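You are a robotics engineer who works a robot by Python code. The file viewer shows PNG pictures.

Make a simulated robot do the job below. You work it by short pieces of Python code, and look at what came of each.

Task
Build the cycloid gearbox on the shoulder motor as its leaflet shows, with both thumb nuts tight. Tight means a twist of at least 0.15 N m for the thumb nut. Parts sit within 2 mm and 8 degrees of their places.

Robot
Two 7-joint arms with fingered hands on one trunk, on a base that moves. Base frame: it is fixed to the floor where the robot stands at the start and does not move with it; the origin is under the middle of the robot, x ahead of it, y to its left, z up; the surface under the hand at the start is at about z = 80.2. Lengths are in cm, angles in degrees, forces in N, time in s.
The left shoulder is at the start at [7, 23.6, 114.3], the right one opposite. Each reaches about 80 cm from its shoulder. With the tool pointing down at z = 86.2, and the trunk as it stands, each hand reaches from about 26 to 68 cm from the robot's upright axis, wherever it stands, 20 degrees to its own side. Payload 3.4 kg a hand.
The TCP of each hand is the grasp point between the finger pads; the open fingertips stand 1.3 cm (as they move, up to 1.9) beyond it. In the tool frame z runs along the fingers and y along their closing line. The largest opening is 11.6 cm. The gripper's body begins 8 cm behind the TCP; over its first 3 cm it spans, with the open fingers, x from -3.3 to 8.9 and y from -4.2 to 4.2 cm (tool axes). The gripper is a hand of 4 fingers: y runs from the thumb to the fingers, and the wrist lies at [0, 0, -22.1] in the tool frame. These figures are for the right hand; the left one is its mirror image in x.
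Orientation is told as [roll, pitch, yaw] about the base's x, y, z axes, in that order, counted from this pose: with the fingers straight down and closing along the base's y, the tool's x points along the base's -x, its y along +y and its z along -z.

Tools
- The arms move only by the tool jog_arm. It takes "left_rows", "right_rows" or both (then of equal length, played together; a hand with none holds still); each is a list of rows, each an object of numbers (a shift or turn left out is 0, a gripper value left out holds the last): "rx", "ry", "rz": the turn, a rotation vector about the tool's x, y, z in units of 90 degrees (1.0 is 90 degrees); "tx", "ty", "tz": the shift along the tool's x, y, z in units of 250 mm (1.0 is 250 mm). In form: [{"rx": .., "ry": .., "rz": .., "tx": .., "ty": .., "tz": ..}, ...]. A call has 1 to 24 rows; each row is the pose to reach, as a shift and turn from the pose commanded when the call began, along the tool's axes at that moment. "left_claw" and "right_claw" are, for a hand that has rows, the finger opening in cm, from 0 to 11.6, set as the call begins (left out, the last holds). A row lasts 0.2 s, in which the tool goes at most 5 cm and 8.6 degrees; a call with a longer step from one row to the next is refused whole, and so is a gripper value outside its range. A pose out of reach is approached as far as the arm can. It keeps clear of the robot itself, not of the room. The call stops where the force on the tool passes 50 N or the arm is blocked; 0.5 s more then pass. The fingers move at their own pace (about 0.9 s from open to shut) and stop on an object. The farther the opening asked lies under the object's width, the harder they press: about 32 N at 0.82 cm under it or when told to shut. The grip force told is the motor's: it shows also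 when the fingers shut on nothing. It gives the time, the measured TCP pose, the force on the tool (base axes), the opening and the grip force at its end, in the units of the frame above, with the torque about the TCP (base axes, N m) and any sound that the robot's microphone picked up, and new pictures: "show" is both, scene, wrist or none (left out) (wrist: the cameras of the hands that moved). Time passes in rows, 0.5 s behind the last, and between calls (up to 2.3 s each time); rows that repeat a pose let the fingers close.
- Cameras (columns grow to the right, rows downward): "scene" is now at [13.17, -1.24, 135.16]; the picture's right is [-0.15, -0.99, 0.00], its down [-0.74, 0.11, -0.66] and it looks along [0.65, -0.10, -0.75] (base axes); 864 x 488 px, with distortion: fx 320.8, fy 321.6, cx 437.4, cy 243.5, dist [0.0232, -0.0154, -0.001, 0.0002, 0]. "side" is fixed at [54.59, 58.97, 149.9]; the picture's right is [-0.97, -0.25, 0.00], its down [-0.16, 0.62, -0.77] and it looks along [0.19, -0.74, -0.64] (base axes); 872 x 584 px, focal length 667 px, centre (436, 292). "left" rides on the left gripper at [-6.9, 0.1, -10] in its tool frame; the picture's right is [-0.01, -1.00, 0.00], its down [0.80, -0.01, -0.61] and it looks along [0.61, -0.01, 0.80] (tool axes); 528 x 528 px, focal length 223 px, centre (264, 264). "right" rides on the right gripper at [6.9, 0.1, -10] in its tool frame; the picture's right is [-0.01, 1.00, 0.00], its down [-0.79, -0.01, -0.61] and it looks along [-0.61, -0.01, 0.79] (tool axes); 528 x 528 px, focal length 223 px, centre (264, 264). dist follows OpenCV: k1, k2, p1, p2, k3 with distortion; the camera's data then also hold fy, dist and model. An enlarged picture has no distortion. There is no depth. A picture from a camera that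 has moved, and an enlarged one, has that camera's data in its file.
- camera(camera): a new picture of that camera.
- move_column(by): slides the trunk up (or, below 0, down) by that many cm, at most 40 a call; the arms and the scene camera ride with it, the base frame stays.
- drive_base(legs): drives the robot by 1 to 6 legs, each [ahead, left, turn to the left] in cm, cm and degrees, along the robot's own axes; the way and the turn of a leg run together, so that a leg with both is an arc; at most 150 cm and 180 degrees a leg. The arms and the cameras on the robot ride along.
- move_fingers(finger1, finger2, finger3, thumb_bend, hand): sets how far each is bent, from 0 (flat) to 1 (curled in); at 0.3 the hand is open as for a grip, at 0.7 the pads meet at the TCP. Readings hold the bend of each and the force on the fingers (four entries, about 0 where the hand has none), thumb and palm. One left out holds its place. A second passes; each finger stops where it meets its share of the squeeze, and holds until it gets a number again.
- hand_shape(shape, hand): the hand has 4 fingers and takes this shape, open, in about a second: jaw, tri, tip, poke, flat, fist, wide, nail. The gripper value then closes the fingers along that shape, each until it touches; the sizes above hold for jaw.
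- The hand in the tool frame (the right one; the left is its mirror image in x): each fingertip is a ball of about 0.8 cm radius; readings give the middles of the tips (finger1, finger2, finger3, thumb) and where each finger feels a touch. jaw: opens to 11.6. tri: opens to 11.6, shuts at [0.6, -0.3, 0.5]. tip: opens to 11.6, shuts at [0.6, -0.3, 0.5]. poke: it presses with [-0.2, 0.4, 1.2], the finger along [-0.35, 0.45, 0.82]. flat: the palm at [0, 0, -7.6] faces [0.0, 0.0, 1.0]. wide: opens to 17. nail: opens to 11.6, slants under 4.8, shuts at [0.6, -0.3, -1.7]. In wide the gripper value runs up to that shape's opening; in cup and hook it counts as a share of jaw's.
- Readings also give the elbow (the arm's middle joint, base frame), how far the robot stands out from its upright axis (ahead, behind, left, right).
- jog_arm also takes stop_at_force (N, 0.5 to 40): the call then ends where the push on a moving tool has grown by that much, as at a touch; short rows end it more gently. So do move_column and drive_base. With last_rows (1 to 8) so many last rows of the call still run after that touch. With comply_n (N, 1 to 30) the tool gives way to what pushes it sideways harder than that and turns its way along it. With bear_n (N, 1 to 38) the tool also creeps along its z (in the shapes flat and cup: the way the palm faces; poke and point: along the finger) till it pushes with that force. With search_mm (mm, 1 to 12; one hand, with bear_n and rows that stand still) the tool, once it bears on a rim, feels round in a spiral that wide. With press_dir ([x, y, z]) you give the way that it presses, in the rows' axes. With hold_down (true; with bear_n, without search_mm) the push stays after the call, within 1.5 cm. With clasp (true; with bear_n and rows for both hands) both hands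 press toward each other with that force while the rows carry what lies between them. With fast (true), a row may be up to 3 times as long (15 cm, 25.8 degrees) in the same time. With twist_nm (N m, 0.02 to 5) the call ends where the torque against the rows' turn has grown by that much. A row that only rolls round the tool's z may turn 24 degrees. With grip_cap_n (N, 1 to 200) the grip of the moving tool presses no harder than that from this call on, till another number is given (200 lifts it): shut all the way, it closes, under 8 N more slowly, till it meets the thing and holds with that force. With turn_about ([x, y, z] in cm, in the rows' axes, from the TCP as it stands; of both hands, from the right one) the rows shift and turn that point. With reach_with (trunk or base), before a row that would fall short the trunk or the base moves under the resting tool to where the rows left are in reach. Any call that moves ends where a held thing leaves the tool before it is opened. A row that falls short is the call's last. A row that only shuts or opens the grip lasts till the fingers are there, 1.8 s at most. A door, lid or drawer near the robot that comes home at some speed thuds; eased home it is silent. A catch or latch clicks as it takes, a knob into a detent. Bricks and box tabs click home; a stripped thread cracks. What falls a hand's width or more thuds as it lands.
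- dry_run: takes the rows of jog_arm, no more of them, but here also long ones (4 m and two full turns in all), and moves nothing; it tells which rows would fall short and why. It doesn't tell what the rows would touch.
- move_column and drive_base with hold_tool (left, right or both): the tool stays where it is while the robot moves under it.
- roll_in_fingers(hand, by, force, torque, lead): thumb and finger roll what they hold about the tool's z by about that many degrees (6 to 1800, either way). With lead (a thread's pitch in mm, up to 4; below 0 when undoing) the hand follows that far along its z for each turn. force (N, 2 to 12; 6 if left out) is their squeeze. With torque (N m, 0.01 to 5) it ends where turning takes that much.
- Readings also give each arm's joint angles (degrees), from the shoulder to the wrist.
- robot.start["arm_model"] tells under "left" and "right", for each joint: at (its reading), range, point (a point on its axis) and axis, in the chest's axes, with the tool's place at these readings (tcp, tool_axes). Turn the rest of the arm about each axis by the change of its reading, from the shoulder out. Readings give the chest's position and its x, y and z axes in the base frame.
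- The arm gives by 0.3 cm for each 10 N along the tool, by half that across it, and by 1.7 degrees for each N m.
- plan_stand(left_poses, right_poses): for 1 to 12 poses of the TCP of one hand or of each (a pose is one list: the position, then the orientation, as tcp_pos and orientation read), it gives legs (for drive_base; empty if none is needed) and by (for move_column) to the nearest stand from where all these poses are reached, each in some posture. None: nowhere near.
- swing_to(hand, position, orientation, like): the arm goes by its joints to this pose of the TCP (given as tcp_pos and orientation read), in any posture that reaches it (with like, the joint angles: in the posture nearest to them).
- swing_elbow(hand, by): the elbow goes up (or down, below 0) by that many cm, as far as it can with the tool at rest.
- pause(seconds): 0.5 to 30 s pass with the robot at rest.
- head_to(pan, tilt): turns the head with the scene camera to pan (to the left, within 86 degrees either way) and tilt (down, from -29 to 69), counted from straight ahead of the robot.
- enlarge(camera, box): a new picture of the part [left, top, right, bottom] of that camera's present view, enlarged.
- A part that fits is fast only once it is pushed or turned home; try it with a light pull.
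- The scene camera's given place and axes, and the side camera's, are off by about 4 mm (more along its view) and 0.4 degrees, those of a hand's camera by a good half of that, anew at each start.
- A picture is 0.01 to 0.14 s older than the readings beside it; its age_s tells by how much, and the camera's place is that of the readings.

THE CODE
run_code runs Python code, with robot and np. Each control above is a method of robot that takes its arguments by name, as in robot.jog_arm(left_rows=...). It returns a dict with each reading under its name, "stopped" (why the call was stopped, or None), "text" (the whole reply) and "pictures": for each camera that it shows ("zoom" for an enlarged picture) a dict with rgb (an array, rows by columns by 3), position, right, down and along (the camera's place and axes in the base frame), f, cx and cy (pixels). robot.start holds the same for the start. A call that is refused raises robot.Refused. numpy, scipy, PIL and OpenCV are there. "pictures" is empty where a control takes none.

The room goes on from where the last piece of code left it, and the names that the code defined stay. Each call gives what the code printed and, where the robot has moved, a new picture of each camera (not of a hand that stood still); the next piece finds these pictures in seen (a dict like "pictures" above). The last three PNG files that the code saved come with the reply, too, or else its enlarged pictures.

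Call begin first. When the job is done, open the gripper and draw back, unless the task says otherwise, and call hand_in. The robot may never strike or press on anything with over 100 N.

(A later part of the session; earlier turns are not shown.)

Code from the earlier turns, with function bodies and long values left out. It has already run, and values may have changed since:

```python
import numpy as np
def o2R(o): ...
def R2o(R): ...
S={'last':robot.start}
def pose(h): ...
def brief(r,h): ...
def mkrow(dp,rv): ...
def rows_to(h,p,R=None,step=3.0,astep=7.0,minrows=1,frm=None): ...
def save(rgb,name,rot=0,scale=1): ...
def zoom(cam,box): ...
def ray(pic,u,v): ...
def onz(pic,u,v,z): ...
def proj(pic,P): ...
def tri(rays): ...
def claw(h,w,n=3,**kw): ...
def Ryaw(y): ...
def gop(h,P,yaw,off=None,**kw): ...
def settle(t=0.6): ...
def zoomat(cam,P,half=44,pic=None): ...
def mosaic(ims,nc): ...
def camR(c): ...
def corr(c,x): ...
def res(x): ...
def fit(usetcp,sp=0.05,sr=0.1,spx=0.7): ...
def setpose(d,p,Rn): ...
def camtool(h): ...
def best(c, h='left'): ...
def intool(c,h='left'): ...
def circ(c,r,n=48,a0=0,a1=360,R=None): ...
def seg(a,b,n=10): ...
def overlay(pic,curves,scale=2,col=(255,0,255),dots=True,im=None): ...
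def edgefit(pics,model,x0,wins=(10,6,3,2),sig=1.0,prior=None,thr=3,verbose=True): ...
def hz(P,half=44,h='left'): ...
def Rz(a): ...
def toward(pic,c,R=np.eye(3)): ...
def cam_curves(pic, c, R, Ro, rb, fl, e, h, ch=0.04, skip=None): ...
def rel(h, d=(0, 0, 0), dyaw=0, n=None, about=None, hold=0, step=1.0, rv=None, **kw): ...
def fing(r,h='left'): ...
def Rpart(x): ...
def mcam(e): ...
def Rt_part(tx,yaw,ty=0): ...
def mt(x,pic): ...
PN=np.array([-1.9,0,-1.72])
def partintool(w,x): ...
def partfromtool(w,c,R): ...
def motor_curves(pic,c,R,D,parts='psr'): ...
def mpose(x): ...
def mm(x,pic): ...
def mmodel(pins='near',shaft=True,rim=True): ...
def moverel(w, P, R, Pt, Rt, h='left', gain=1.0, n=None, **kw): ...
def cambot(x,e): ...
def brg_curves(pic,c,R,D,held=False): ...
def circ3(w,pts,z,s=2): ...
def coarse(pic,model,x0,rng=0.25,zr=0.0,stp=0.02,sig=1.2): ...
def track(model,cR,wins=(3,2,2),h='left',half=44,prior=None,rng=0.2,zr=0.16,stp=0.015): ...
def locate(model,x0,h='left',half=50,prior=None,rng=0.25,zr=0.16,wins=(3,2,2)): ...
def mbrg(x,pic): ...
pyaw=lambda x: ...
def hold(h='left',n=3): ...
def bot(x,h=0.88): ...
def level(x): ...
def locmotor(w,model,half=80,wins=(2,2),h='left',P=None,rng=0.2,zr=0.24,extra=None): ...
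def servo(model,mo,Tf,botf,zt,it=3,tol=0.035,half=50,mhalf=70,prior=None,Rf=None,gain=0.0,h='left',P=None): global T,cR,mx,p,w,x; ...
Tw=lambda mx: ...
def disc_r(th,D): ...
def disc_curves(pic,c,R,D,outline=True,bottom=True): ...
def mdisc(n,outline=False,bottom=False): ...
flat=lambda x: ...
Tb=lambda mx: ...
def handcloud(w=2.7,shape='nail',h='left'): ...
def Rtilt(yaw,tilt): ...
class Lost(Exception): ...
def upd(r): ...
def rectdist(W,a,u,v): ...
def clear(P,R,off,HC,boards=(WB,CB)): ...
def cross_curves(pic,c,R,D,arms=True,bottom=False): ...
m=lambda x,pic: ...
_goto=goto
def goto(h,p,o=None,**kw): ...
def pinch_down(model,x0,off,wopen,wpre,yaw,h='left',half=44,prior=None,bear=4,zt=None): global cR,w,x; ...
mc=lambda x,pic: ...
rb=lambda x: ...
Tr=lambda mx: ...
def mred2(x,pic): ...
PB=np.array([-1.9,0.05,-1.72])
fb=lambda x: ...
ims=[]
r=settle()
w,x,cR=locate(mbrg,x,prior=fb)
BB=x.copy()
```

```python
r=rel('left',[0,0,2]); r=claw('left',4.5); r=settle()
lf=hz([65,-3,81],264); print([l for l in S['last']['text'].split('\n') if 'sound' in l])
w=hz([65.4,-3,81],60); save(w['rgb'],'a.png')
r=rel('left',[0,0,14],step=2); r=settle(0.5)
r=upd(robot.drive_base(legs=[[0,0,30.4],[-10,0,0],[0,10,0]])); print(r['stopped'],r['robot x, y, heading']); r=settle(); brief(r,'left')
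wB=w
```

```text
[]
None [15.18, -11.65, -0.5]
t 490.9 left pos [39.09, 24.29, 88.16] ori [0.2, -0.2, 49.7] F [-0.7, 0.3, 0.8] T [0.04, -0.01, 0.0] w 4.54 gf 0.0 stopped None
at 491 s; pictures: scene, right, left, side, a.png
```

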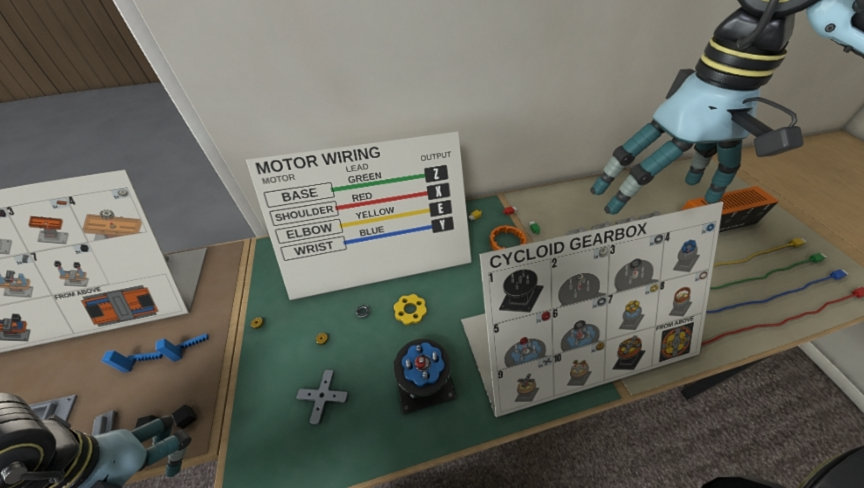

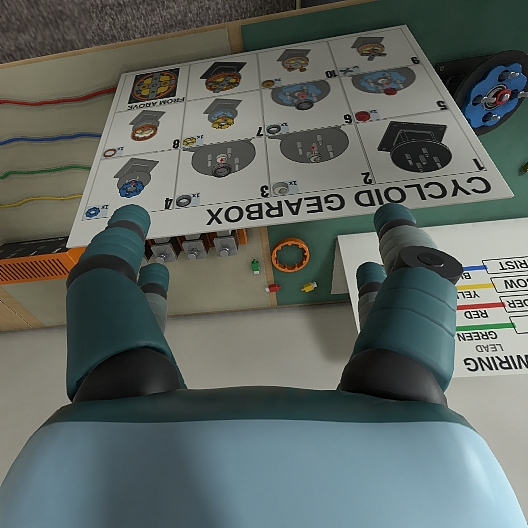

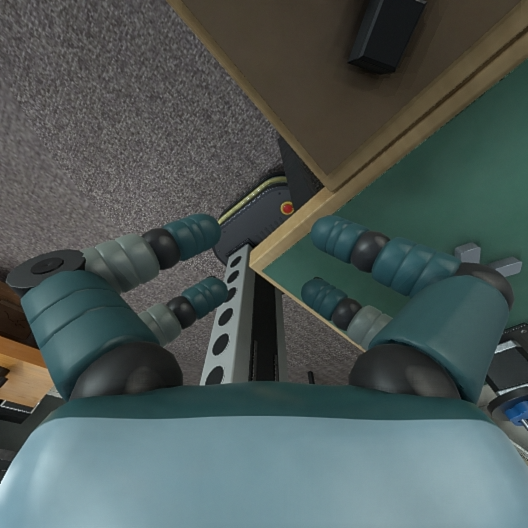

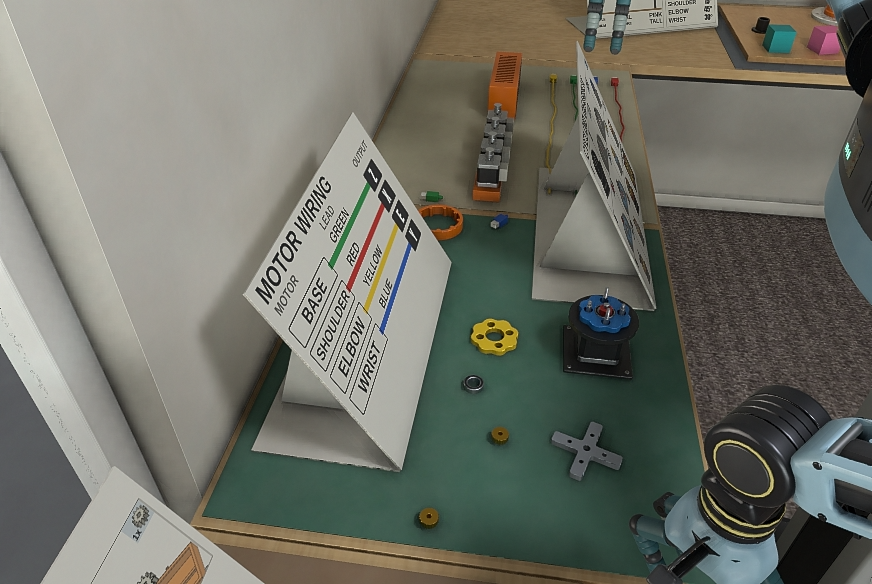

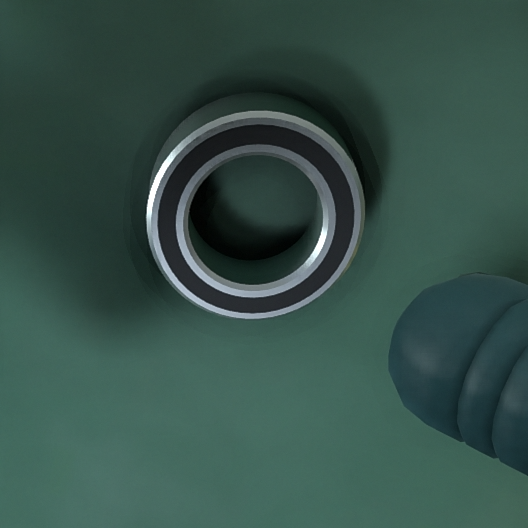

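```python
def upd(r):
    if 'right_tcp_pos' in r: S['last']=r
    for l in r.get('text','').split('\n'):
        if 'out of reach' in l or 'sound' in l or 'heard' in l: print('!!',l)
    if r.get('stopped') and 'left the tool' in r['stopped']: raise Lost(r['stopped'])
    return r
goto=_goto
r=gop('left',[52,15,90],51,off=PN); r=settle(0.5)
r=gop('left',[60.4,5.1,84.5],51,off=PN); r=settle()
wn=hz([60.4,5.1,81.2],44); save(wn['rgb'],'a.png',scale=2)
r=gop('left',[60.4,5.1,84.5],-100,off=PN,astep=8); r=settle()
wn2=hz([60.4,5.1,81.2],44); save(wn2['rgb'],'b.png',scale=2)
```

```text
t 492.6 left pos [50.93, 13.41, 88.31] ori [0.0, 0.1, 51.3] F [-0.6, -0.5, -0.5] T [-0.02, 0.03, 0.03] w 4.54 gf 0.1 stopped None
t 494.7 left pos [58.92, 3.41, 82.73] ori [0.5, -0.3, 50.7] F [0.4, -0.6, 0.0] T [0.01, -0.01, 0.02] w 4.54 gf 0.1 stopped None
t 499.6 left pos [60.73, 7.24, 82.62] ori [0.0, -0.1, -99.9] F [-0.8, -0.7, 0.4] T [0.02, 0.0, -0.03] w 4.54 gf 0.0 stopped None
at 500 s; pictures: scene, left, side, a.png, b.png
```

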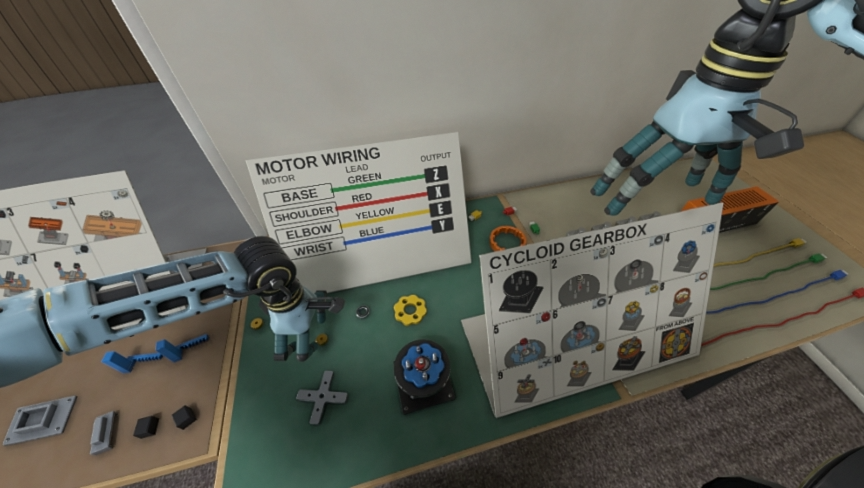

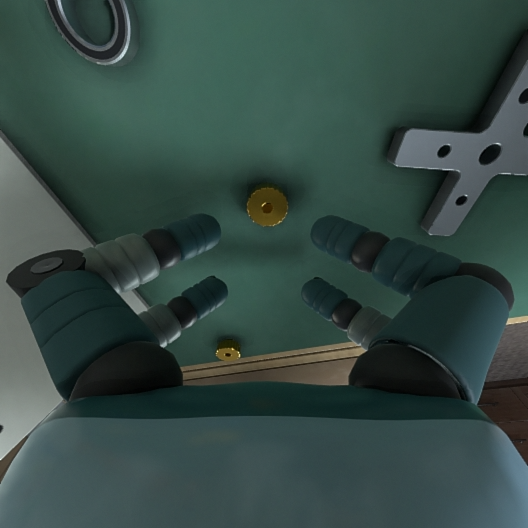

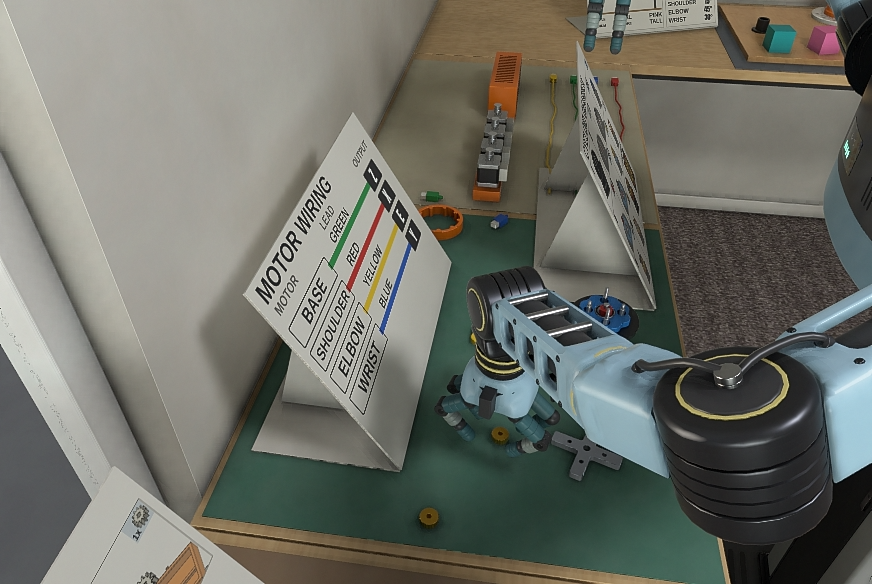

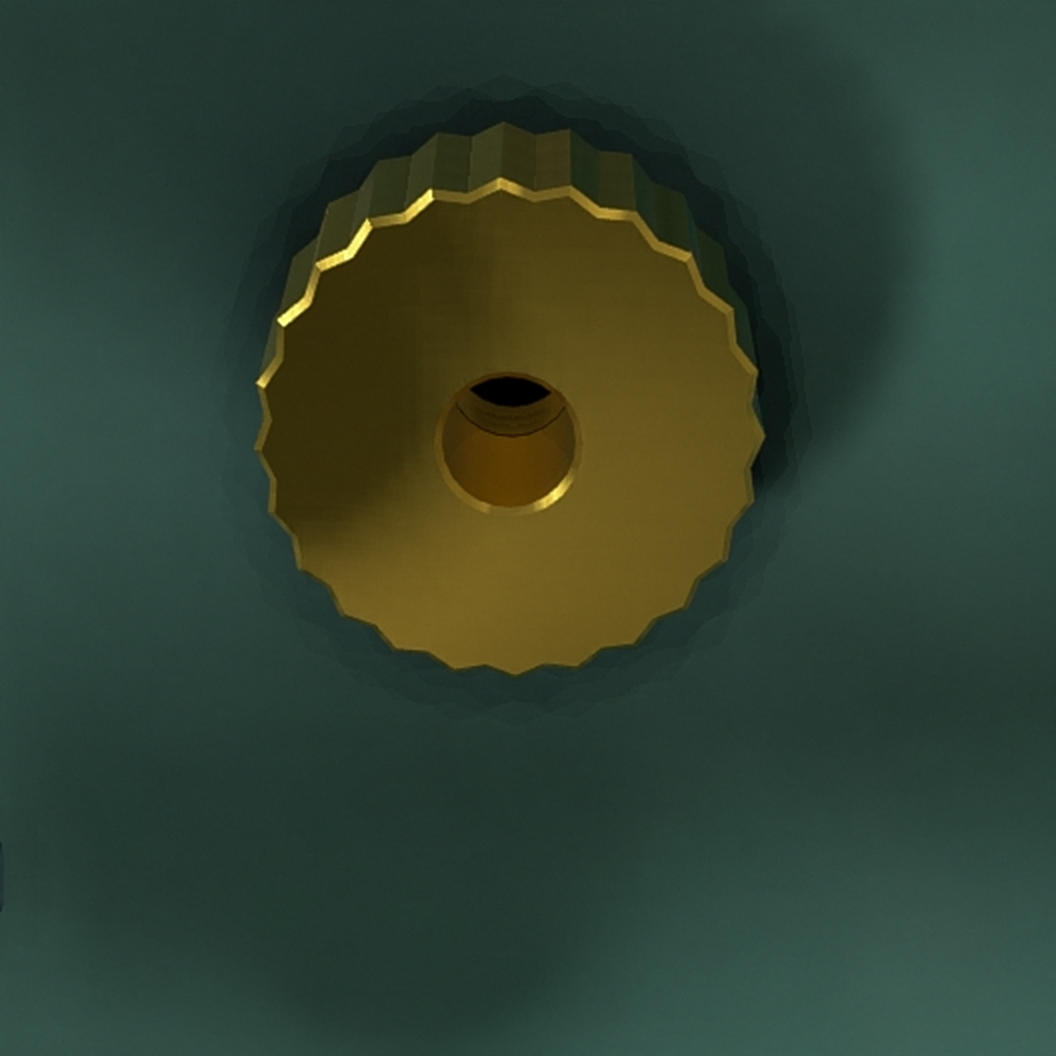

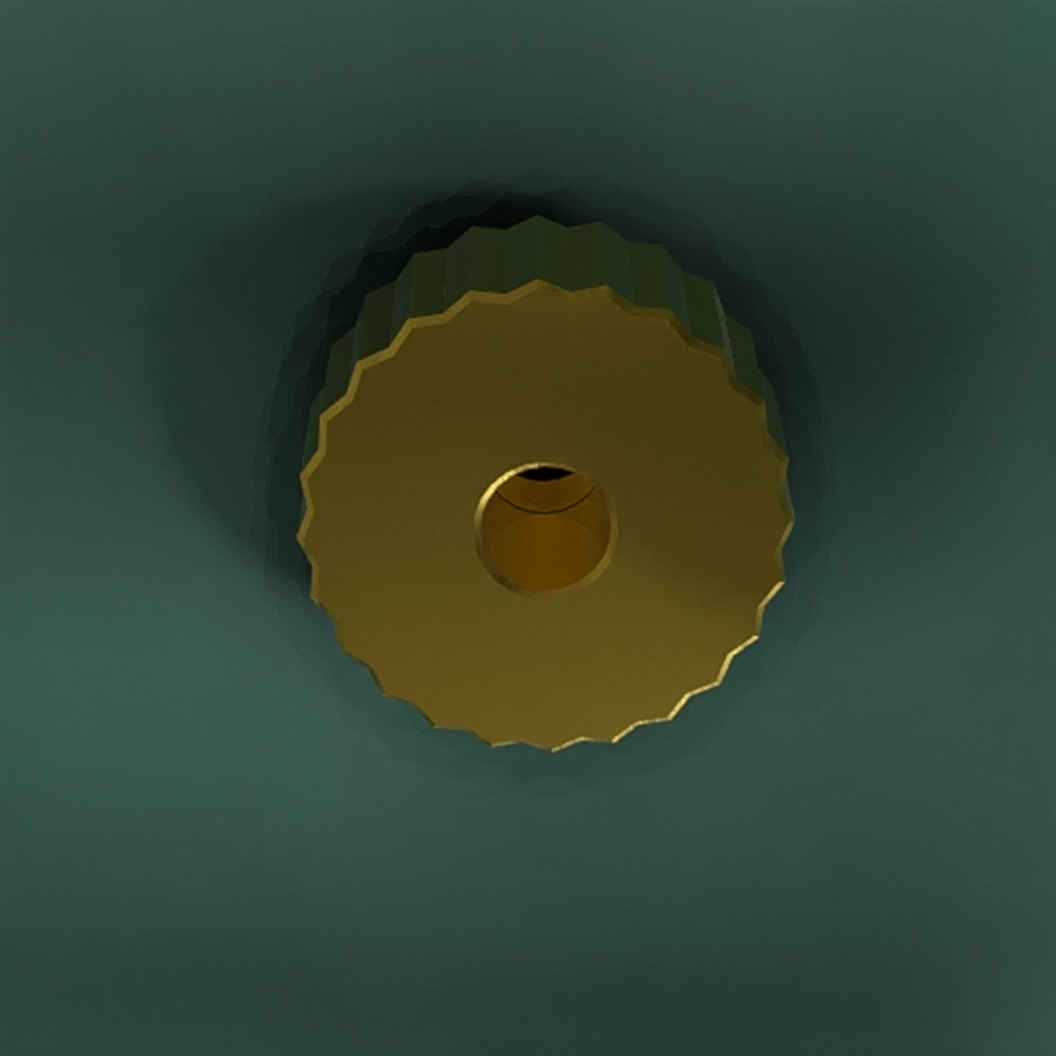

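```python
print(tri([ray(wn,508/2,442/2),ray(wn2,546/2,528/2)]))
def nut_curves(pic,c,R,D,held=False):
    ro,ri,rb,h=D; c=np.array(c); up=R[:,2]; az=toward(pic,c,R); cv=[circ(c-up*0.03,rb,30,0,348,R)]
    for k in range(48):
        a0,a1=7.5*k,7.5*(k+1); r0,r1=(ro,ri) if k%2==0 else (ri,ro)
        A=np.array([r0*np.cos(np.radians(a0)),r0*np.sin(np.radians(a0)),0]); B=np.array([r1*np.cos(np.radians(a1)),r1*np.sin(np.radians(a1)),0])
        s=seg(A*0.75+B*0.25,A*0.25+B*0.75,2)
        d=abs((a0+3.75-pic.get('az',az)+180)%360-180)
        if (not held) or d<60 or d>120: cv.append(c+(s-[0,0,0.03])@R.T)
        if d<45: cv.append(c+(s-[0,0,h-0.03])@R.T)
    return cv
for w_,cp,tp_ in ((wn,(508,442),(501,178)),(wn2,(546,528),(540,280))):
    c0=onz(w_,cp[0]/2,cp[1]/2,81.3); t=onz(w_,tp_[0]/2,tp_[1]/2,81.27)-c0; yw=np.degrees(np.arctan2(t[1],t[0])); print(c0,np.linalg.norm(t),yw)
    w_['az']=toward(w_,c0,Rz(yw))
    m=lambda x,pic: nut_curves(pic,x[:3],Rz(x[3]),x[4:])
    x=edgefit(w_,m,[*c0,yw,1.14,1.09,0.3,1.1],wins=(4,3,2,2),prior=lambda x:[(x[2]-80.2-x[7])*1000])
    overlay(w_,m(x,w_)).save('a.png')
ND=x[4:].copy(); NB=np.r_[x[:4],0,0]
```

```text
(array([60.38250985,  5.37245355, 81.26390661]), [0.009331861412629422, 0.009331861412633329])
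[60.38264287  5.38612094 81.3       ] 1.1105753222603396 52.6193058085208
fit [60.42   5.425 81.464 52.725  1.106  1.055  0.291  1.264] med res 0.27 n 133
[60.38896477  5.35278914 81.3       ] 1.0939986003522542 -97.51396150607704
fit [ 60.384   5.307  81.449 -97.122   1.103   1.053   0.287   1.249] med res 0.24 n 134
at 500 s; pictures: a.png
```

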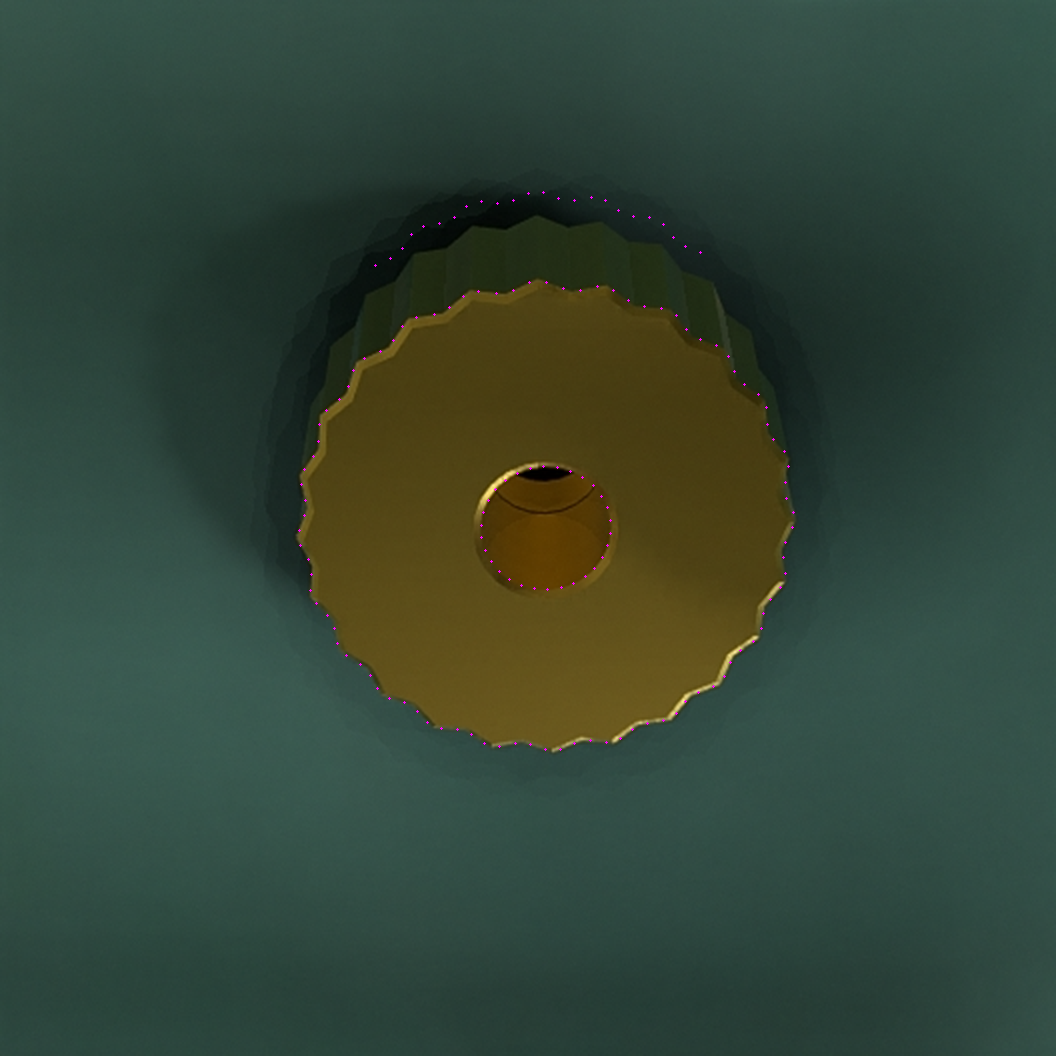

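```python
for w_,cp,tp_ in ((wn,(508,442),(501,178)),(wn2,(546,528),(540,280))):
    c0=onz(w_,cp[0]/2,cp[1]/2,81.28); t=onz(w_,tp_[0]/2,tp_[1]/2,81.25)-c0; yw=np.degrees(np.arctan2(t[1],t[0]))
    x=edgefit(w_,m,[*c0,yw,1.12,1.07,0.295,0.95],wins=(4,3,2,2),prior=lambda x:[(x[2]-81.28)*1000])
overlay(w_,m(x,w_),1).save('a.png')
ND=x[4:].copy(); NB=np.r_[60.385,5.37,81.28,x[3],0,0]
z=hz([66.1,18.9,80.8],22); save(z['rgb'],'b.png',scale=1.5)
```

```text
fit [60.375  5.372 81.28  52.754  1.124  1.072  0.296  0.904] med res 0.25 n 151
fit [ 60.393   5.38   81.28  -97.127   1.119   1.069   0.291   0.902] med res 0.22 n 149
at 500 s; pictures: a.png, b.png
```

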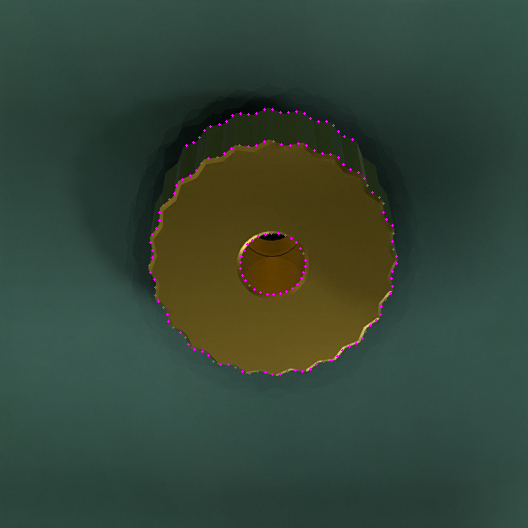

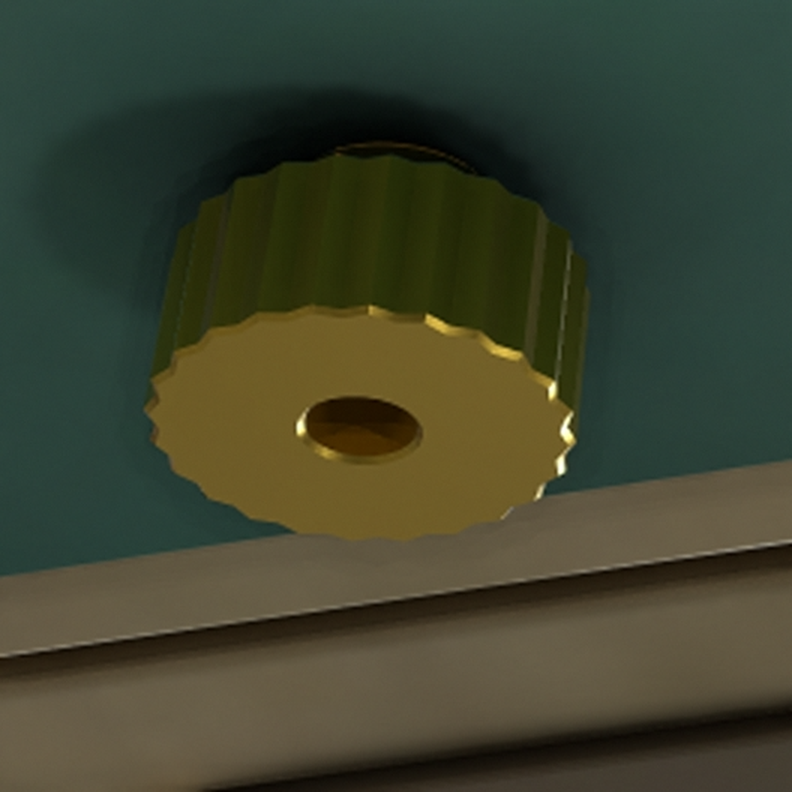

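```python
p=robot.camera(camera='left')['pictures']['left']; 
from PIL import Image
Image.fromarray(p['rgb']).save('l.png')
p=robot.camera(camera='side')['pictures']['side']; Image.fromarray(p['rgb']).save('s.png')
p=robot.camera(camera='scene')['pictures']['scene']; Image.fromarray(p['rgb']).save('c.png')
```

```text
at 500 s; pictures: l.png, s.png, c.png
```

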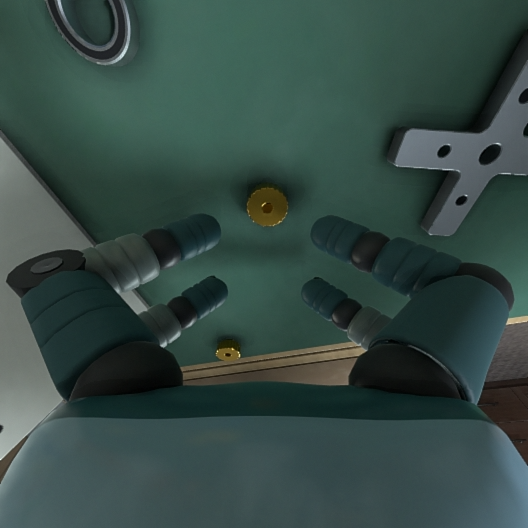

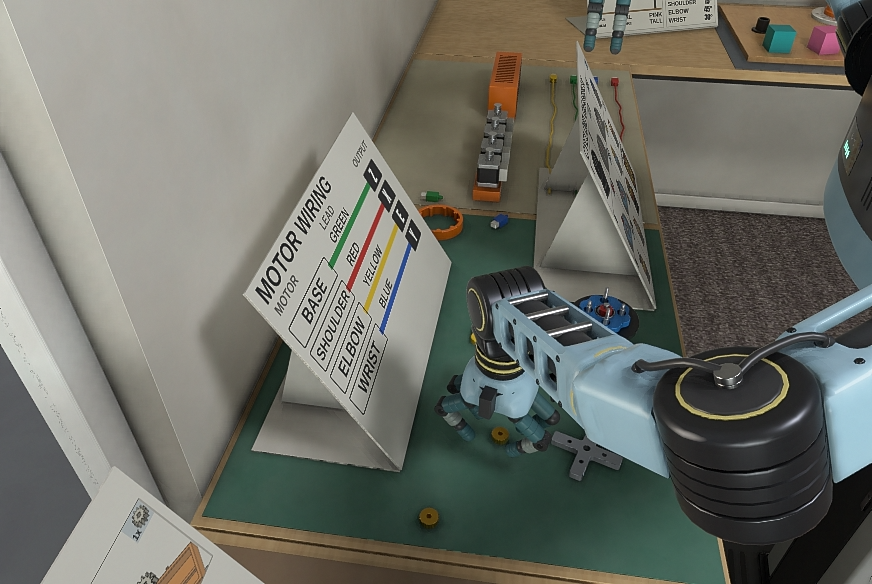

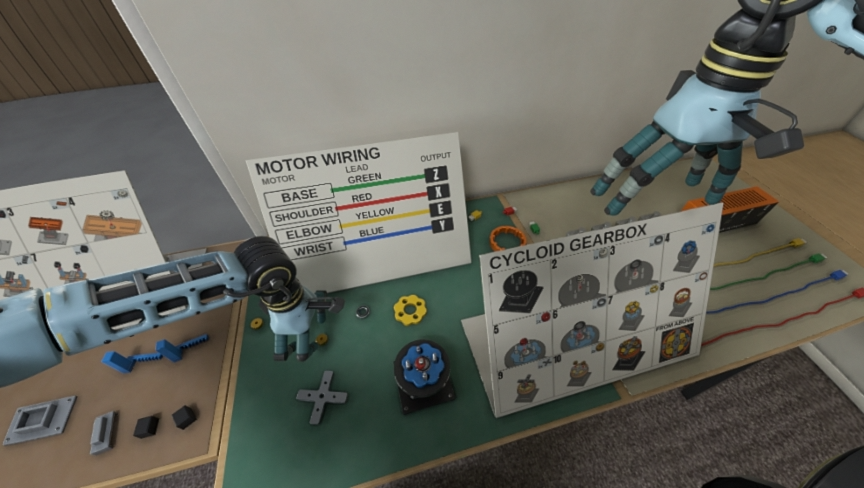

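```python
HC=handcloud(4.5,'nail')
for yw in range(-100,52,25): print(yw,[c[0] for c in clear([60.4,2,85],Ryaw(yw),PB,HC)])
print([c[0] for c in clear([65.5,-2.9,81.1],Ryaw(51),PB,HC)])
r=rel('left',[0,0,2.5],n=3); 
r=gop('left',[60.4,2,86.5],-25,off=PB,step=2,astep=8)
r=gop('left',[65.5,-2.9,84.0],51,off=PB,step=2,astep=8); r=settle()
print(r['left_joints'] if 'left_joints' in r else [k for k in r])
w,x,cR=locate(mbrg,np.array([65.5,-2.9,81.08,0,0,0.]),half=50,prior=fb,rng=0.45)
overlay(w,mbrg(x,w),scale=1).save('o.png')
```

```text
-100 [np.float64(4.81), np.float64(20.67)]
-75 [np.float64(5.54), np.float64(21.64)]
-50 [np.float64(6.67), np.float64(22.06)]
-25 [np.float64(8.87), np.float64(21.02)]
0 [np.float64(9.84), np.float64(20.21)]
25 [np.float64(10.02), np.float64(19.8)]
50 [np.float64(7.44), np.float64(19.22)]
[np.float64(1.41), np.float64(16.33)]
t 503.7 left pos [58.72, 2.73, 84.8] ori [0.2, -0.4, -24.9] F [-1.0, -0.3, -0.6] T [0.01, 0.04, -0.03] w 4.54 gf 0.1 stopped None
t 506.3 left pos [64.31, -4.31, 82.46] ori [-0.1, 0.3, 50.9] F [0.9, -1.5, -0.2] T [-0.01, 0.0, 0.0] w 4.54 gf 0.0 stopped None
['stopped', 'text', 't', 'left_tcp_pos', 'left_orientation', 'left_wrist_force', 'left_mean force', 'left_torque', 'left_grip_width', 'left_gripper_force', 'left_shape', 'left_bend', 'left_finger forces', 'left_fingertips', 'left_joint angles', 'left_elbow', 'right_tcp_pos', 'right_orientation', 'right_wrist_force', 'right_mean force', 'right_torque', 'right_grip_width', 'right_gripper_force', 'right_shape', 'right_bend', 'right_finger forces', 'right_fingertips', 'right_joint angles', 'right_elbow', 'trunk travel left (down, up)', 'robot x, y, heading', 'stands out', 'chest position', 'chest axes', 'head pan, tilt', 'pictures']
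  world [65.53 -2.56 81.03  0.   -0.05  0.06] | in tool [-2.217  0.156  1.364]
at 507 s; pictures: scene, left, side, o.png
```

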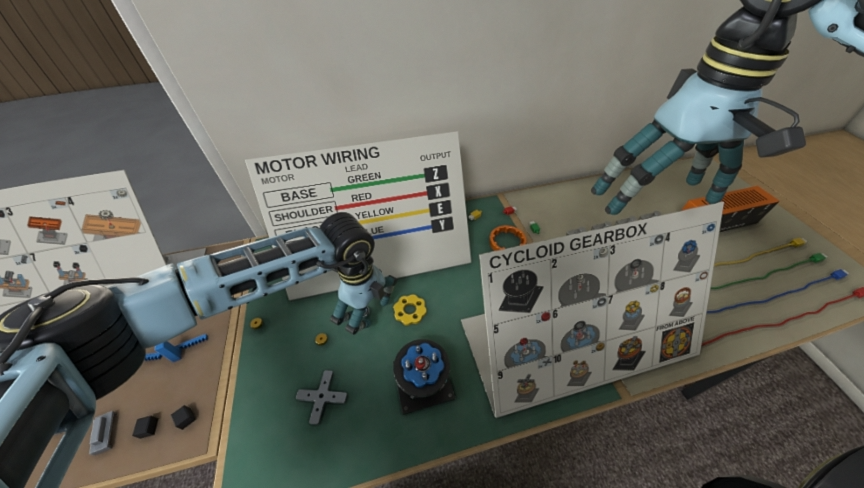

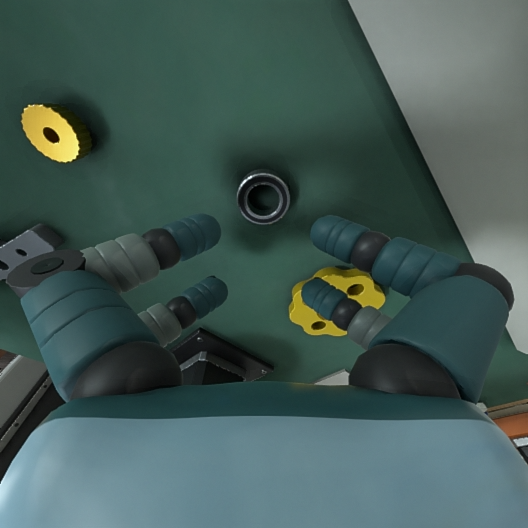

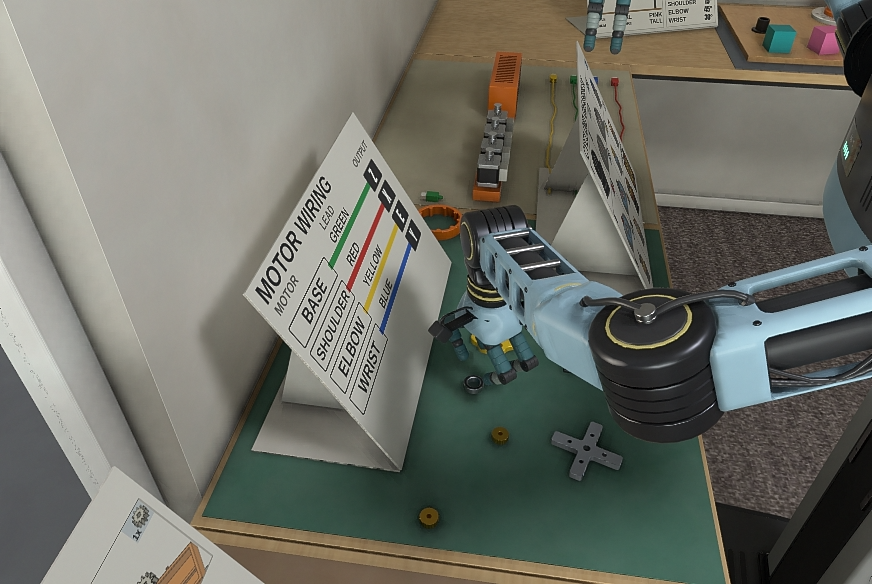

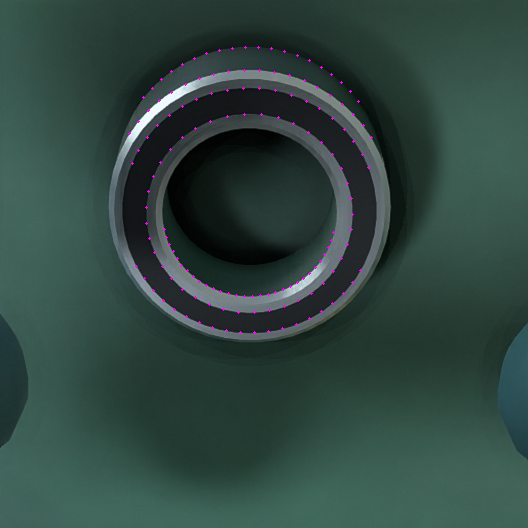

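```python
BB=np.r_[x[:2],81.08,0,0,0]
HC=handcloud(3.7,'nail')
for yw in range(30,200,10): print(yw,clear(BB[:3],Ryaw(yw),PB,HC)[0])
print(r['left_joint angles'])
```

```text
30 (np.float64(3.59), [-1.9, -7.6, -4.0, 1.2])
40 (np.float64(2.57), [-1.9, -7.6, -4.0, 1.2])
50 (np.float64(1.68), [-1.9, -7.6, -4.0, 1.2])
60 (np.float64(0.92), [-1.9, -7.6, -4.0, 1.2])
70 (np.float64(0.33), [-1.9, -7.6, -4.0, 1.2])
80 (np.float64(-0.07), [-1.9, -7.6, -4.0, 1.2])
90 (np.float64(-0.28), [-1.9, -7.6, -4.0, 1.2])
100 (np.float64(-0.55), [1.9, -7.6, -4.0, 1.2])
110 (np.float64(-0.93), [1.9, -7.6, -4.0, 1.2])
120 (np.float64(-1.08), [1.9, -7.6, -4.0, 1.2])
130 (np.float64(-1.0), [1.9, -7.6, -4.0, 1.2])
140 (np.float64(-0.7), [1.9, -7.6, -4.0, 1.2])
150 (np.float64(-0.19), [1.9, -7.6, -4.0, 1.2])
160 (np.float64(0.53), [1.9, -7.6, -4.0, 1.2])
170 (np.float64(1.42), [1.9, -7.6, -4.0, 1.2])
180 (np.float64(2.23), [1.9, -2.7, -1.8, 0.9])
190 (np.float64(2.26), [1.9, 2.7, -1.8, 0.9])
[69.2, 23.8, -91.6, 80.9, -107.4, 77.2, 20.8]
at 507 s; pictures: none, as the robot has not moved
```

```python
r=gop('left',BB[:3]+[0,0,2.6],25,off=PB,step=2,astep=8)
w,x,cR=pinch_down(mbrg,BB,PB,3.7,3.3,25,half=50,prior=fb)
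overlay(w,mbrg(x,w),scale=1).save('o.png')
```

```text
t 508.2 left pos [63.78, -3.5, 81.93] ori [0.3, 0.3, 25.1] F [-0.1, -0.3, 0.8] T [0.0, -0.01, -0.02] w 4.54 gf 0.1 stopped None
t 511.3 left pos [63.71, -3.37, 80.73] ori [0.2, -0.1, 24.7] F [0.1, -0.3, -1.0] T [0.02, 0.02, 0.03] w 3.75 gf 0.2 stopped None
  world [65.51 -2.63 81.1  -0.   -0.02  0.13] | in tool [-1.92   0.    -0.341]
  world [65.6  -2.53 81.03 -0.04 -0.    0.09] | in tool [-1.827 -0.043 -1.233]
t 518.3 left pos [63.88, -3.41, 79.33] ori [0.1, -0.2, 24.7] F [0.4, 0.1, 4.4] T [-0.02, -0.04, 0.05] w 3.28 gf 0.1 stopped None
 w 3.28 gf 0.1 ff [0.4, 0.4, 0.6, 0.0, 2.5, 0.1] tips [[-1.89, 2.39, -1.72], [1.9, 2.31, -1.69], [1.88, -2.47, -1.72], [-1.78, -2.38, -1.65]] touch [[-1.78, 2.29, -0.83], [2.02, 2.32, -0.82], [2.03, -2.36, -0.78], [-1.39, -2.27, -0.85]]
  world [65.55 -2.6  81.08 -0.    0.    0.05] | in tool [-1.934  0.077 -1.679]
at 518 s; pictures: scene, left, side, o.png
```

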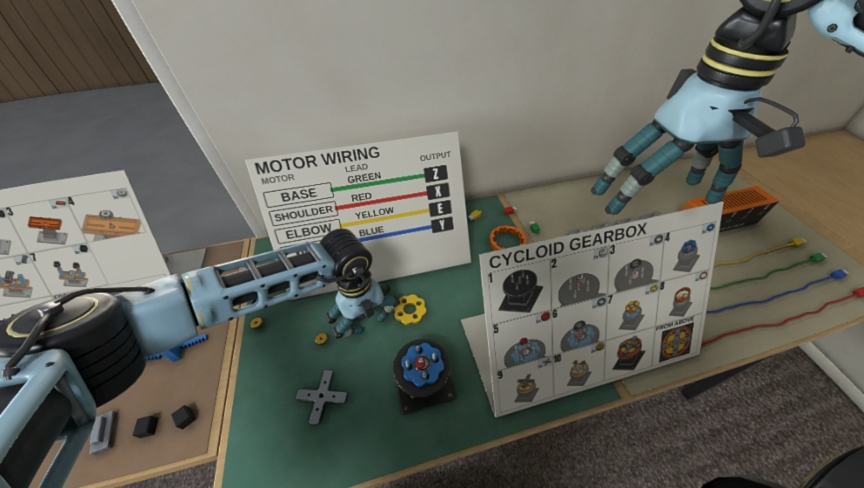

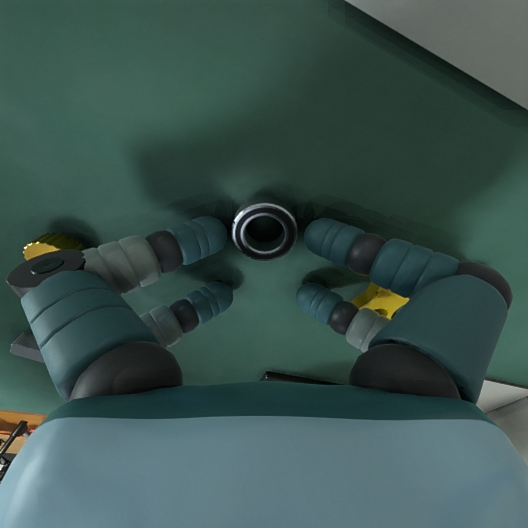

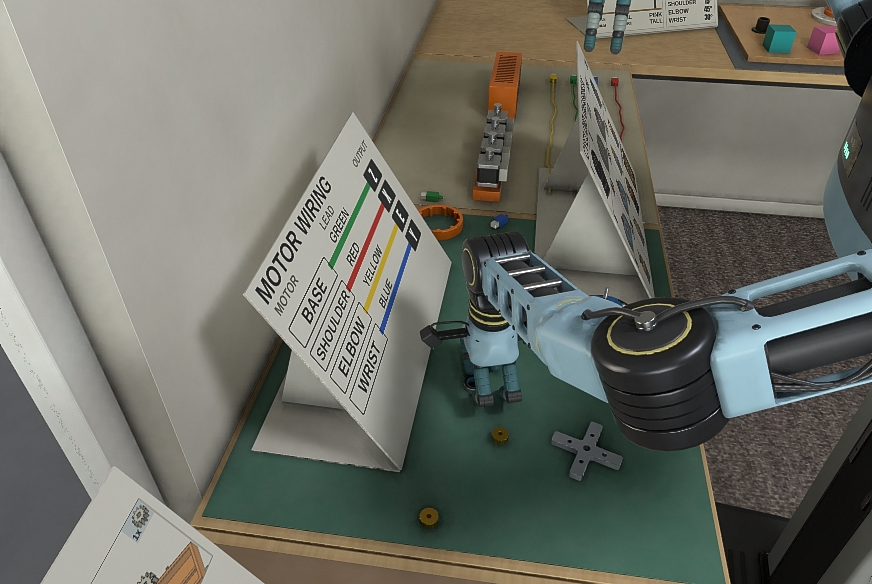

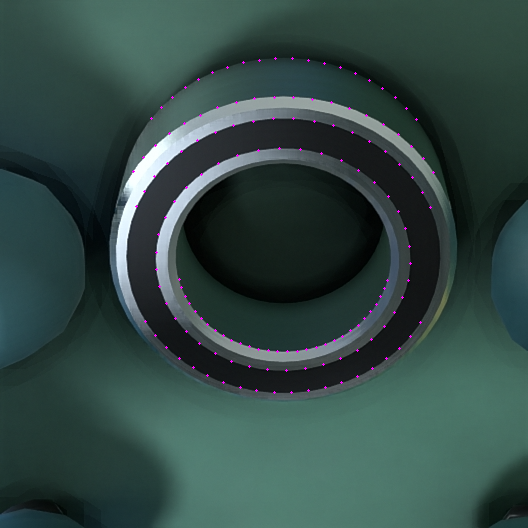

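```python
r=claw('left',0,n=8,grip_cap_n=3,bear_n=4); brief(r,'left'); fing(r)
w,x,cR=track(mbrg,cR,half=50,prior=pyaw)
overlay(w,mbrg(x,w),scale=1).save('o.png')
```

```text
t 520.1 left pos [63.79, -3.46, 79.28] ori [0.2, -0.2, 24.7] F [0.9, 1.1, 3.3] T [0.02, -0.04, 0.02] w 1.71 gf 3.2 stopped None
 w 1.71 gf 3.2 ff [3.7, 0.1, 0.0, 0.0, 2.7, 0.0] tips [[-1.94, 2.14, -1.81], [1.84, 0.64, -1.76], [1.93, -0.74, -1.76], [-1.81, -2.05, -1.8]] touch [[-1.88, 1.54, -1.42], None, None, [-1.69, -1.49, -1.51]]
  world [65.57 -2.61 81.05  2.15 -0.02  0.11] | in tool [-1.922  0.093 -1.767] tilt x,y [-0.3  0.1]
at 520 s; pictures: scene, left, side, o.png
```

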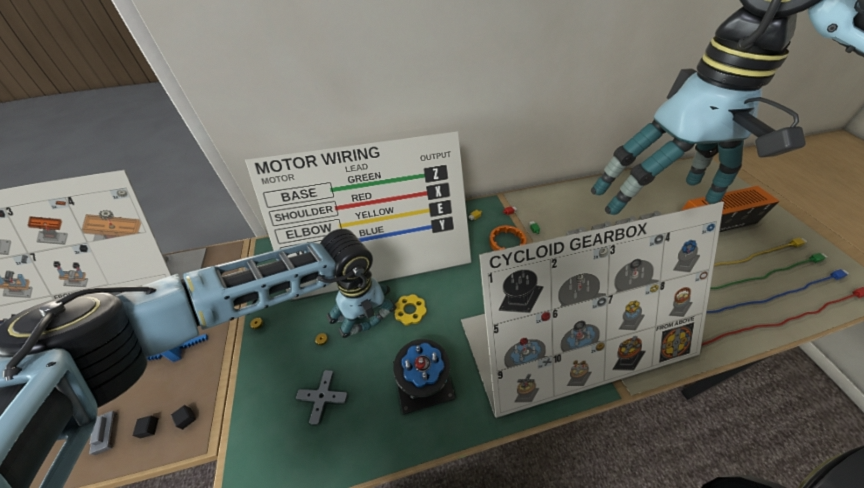

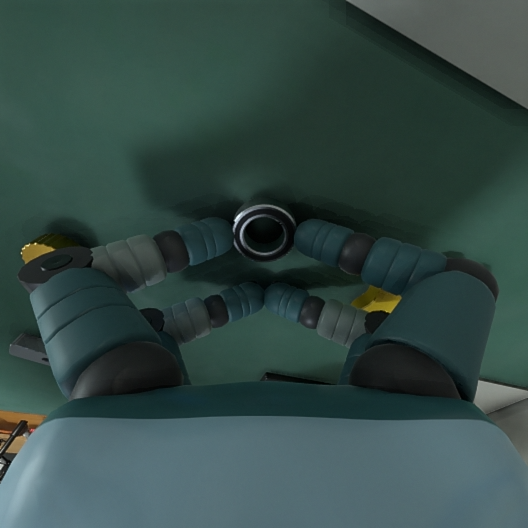

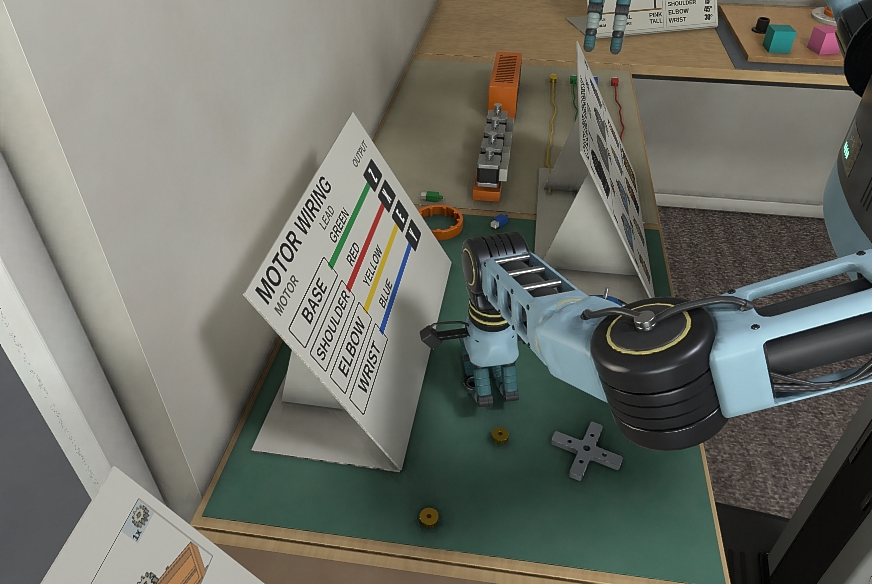

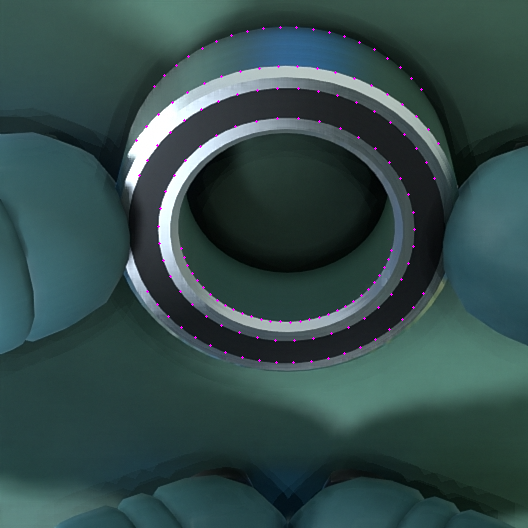

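```python
def path(h,D,**kw):
    p,R=pose(h); rows=[mkrow(R.T@np.array(d,float),np.zeros(3)) for d in D]
    return upd(robot.jog_arm(**{h+'_rows':rows},**kw))
d=NB[:2]-x[:2]
D=[[0,0,0.4],[0,0,1.1],[*(d*0.08),1.7],[*(d*0.3),1.85],[*(d*0.6),1.85],[*(d*0.85),1.8],[*(d*0.97),1.7],[*d,1.55]]
r=path('left',D); brief(r,'left'); fing(r)
w,x,cR=track(mbrg,cR,half=50,prior=pyaw)
overlay(w,mbrg(x,w)+[circ(NB[:3],0.29),circ(NB[:3],1.1)],scale=1).save('o.png')
```

```text
t 522.1 left pos [58.5, 4.52, 80.72] ori [0.1, -0.1, 24.7] F [-0.6, -0.3, -0.5] T [-0.03, 0.02, 0.02] w 1.68 gf 3.2 stopped None
 w 1.68 gf 3.2 ff [2.0, 0.0, 0.0, 0.1, 2.0, 0.1] tips [[-1.94, 2.14, -1.81], [1.84, 0.64, -1.76], [1.93, -0.74, -1.76], [-1.81, -2.05, -1.8]] touch [[-1.8, 1.39, -1.63], None, None, [-1.88, -1.24, -1.64]]
  world [60.28  5.35 82.46 -0.27 -1.12 -0.31] | in tool [-1.928  0.095 -1.717] tilt x,y [-0.3  1.2]
at 522 s; pictures: scene, left, side, o.png
```

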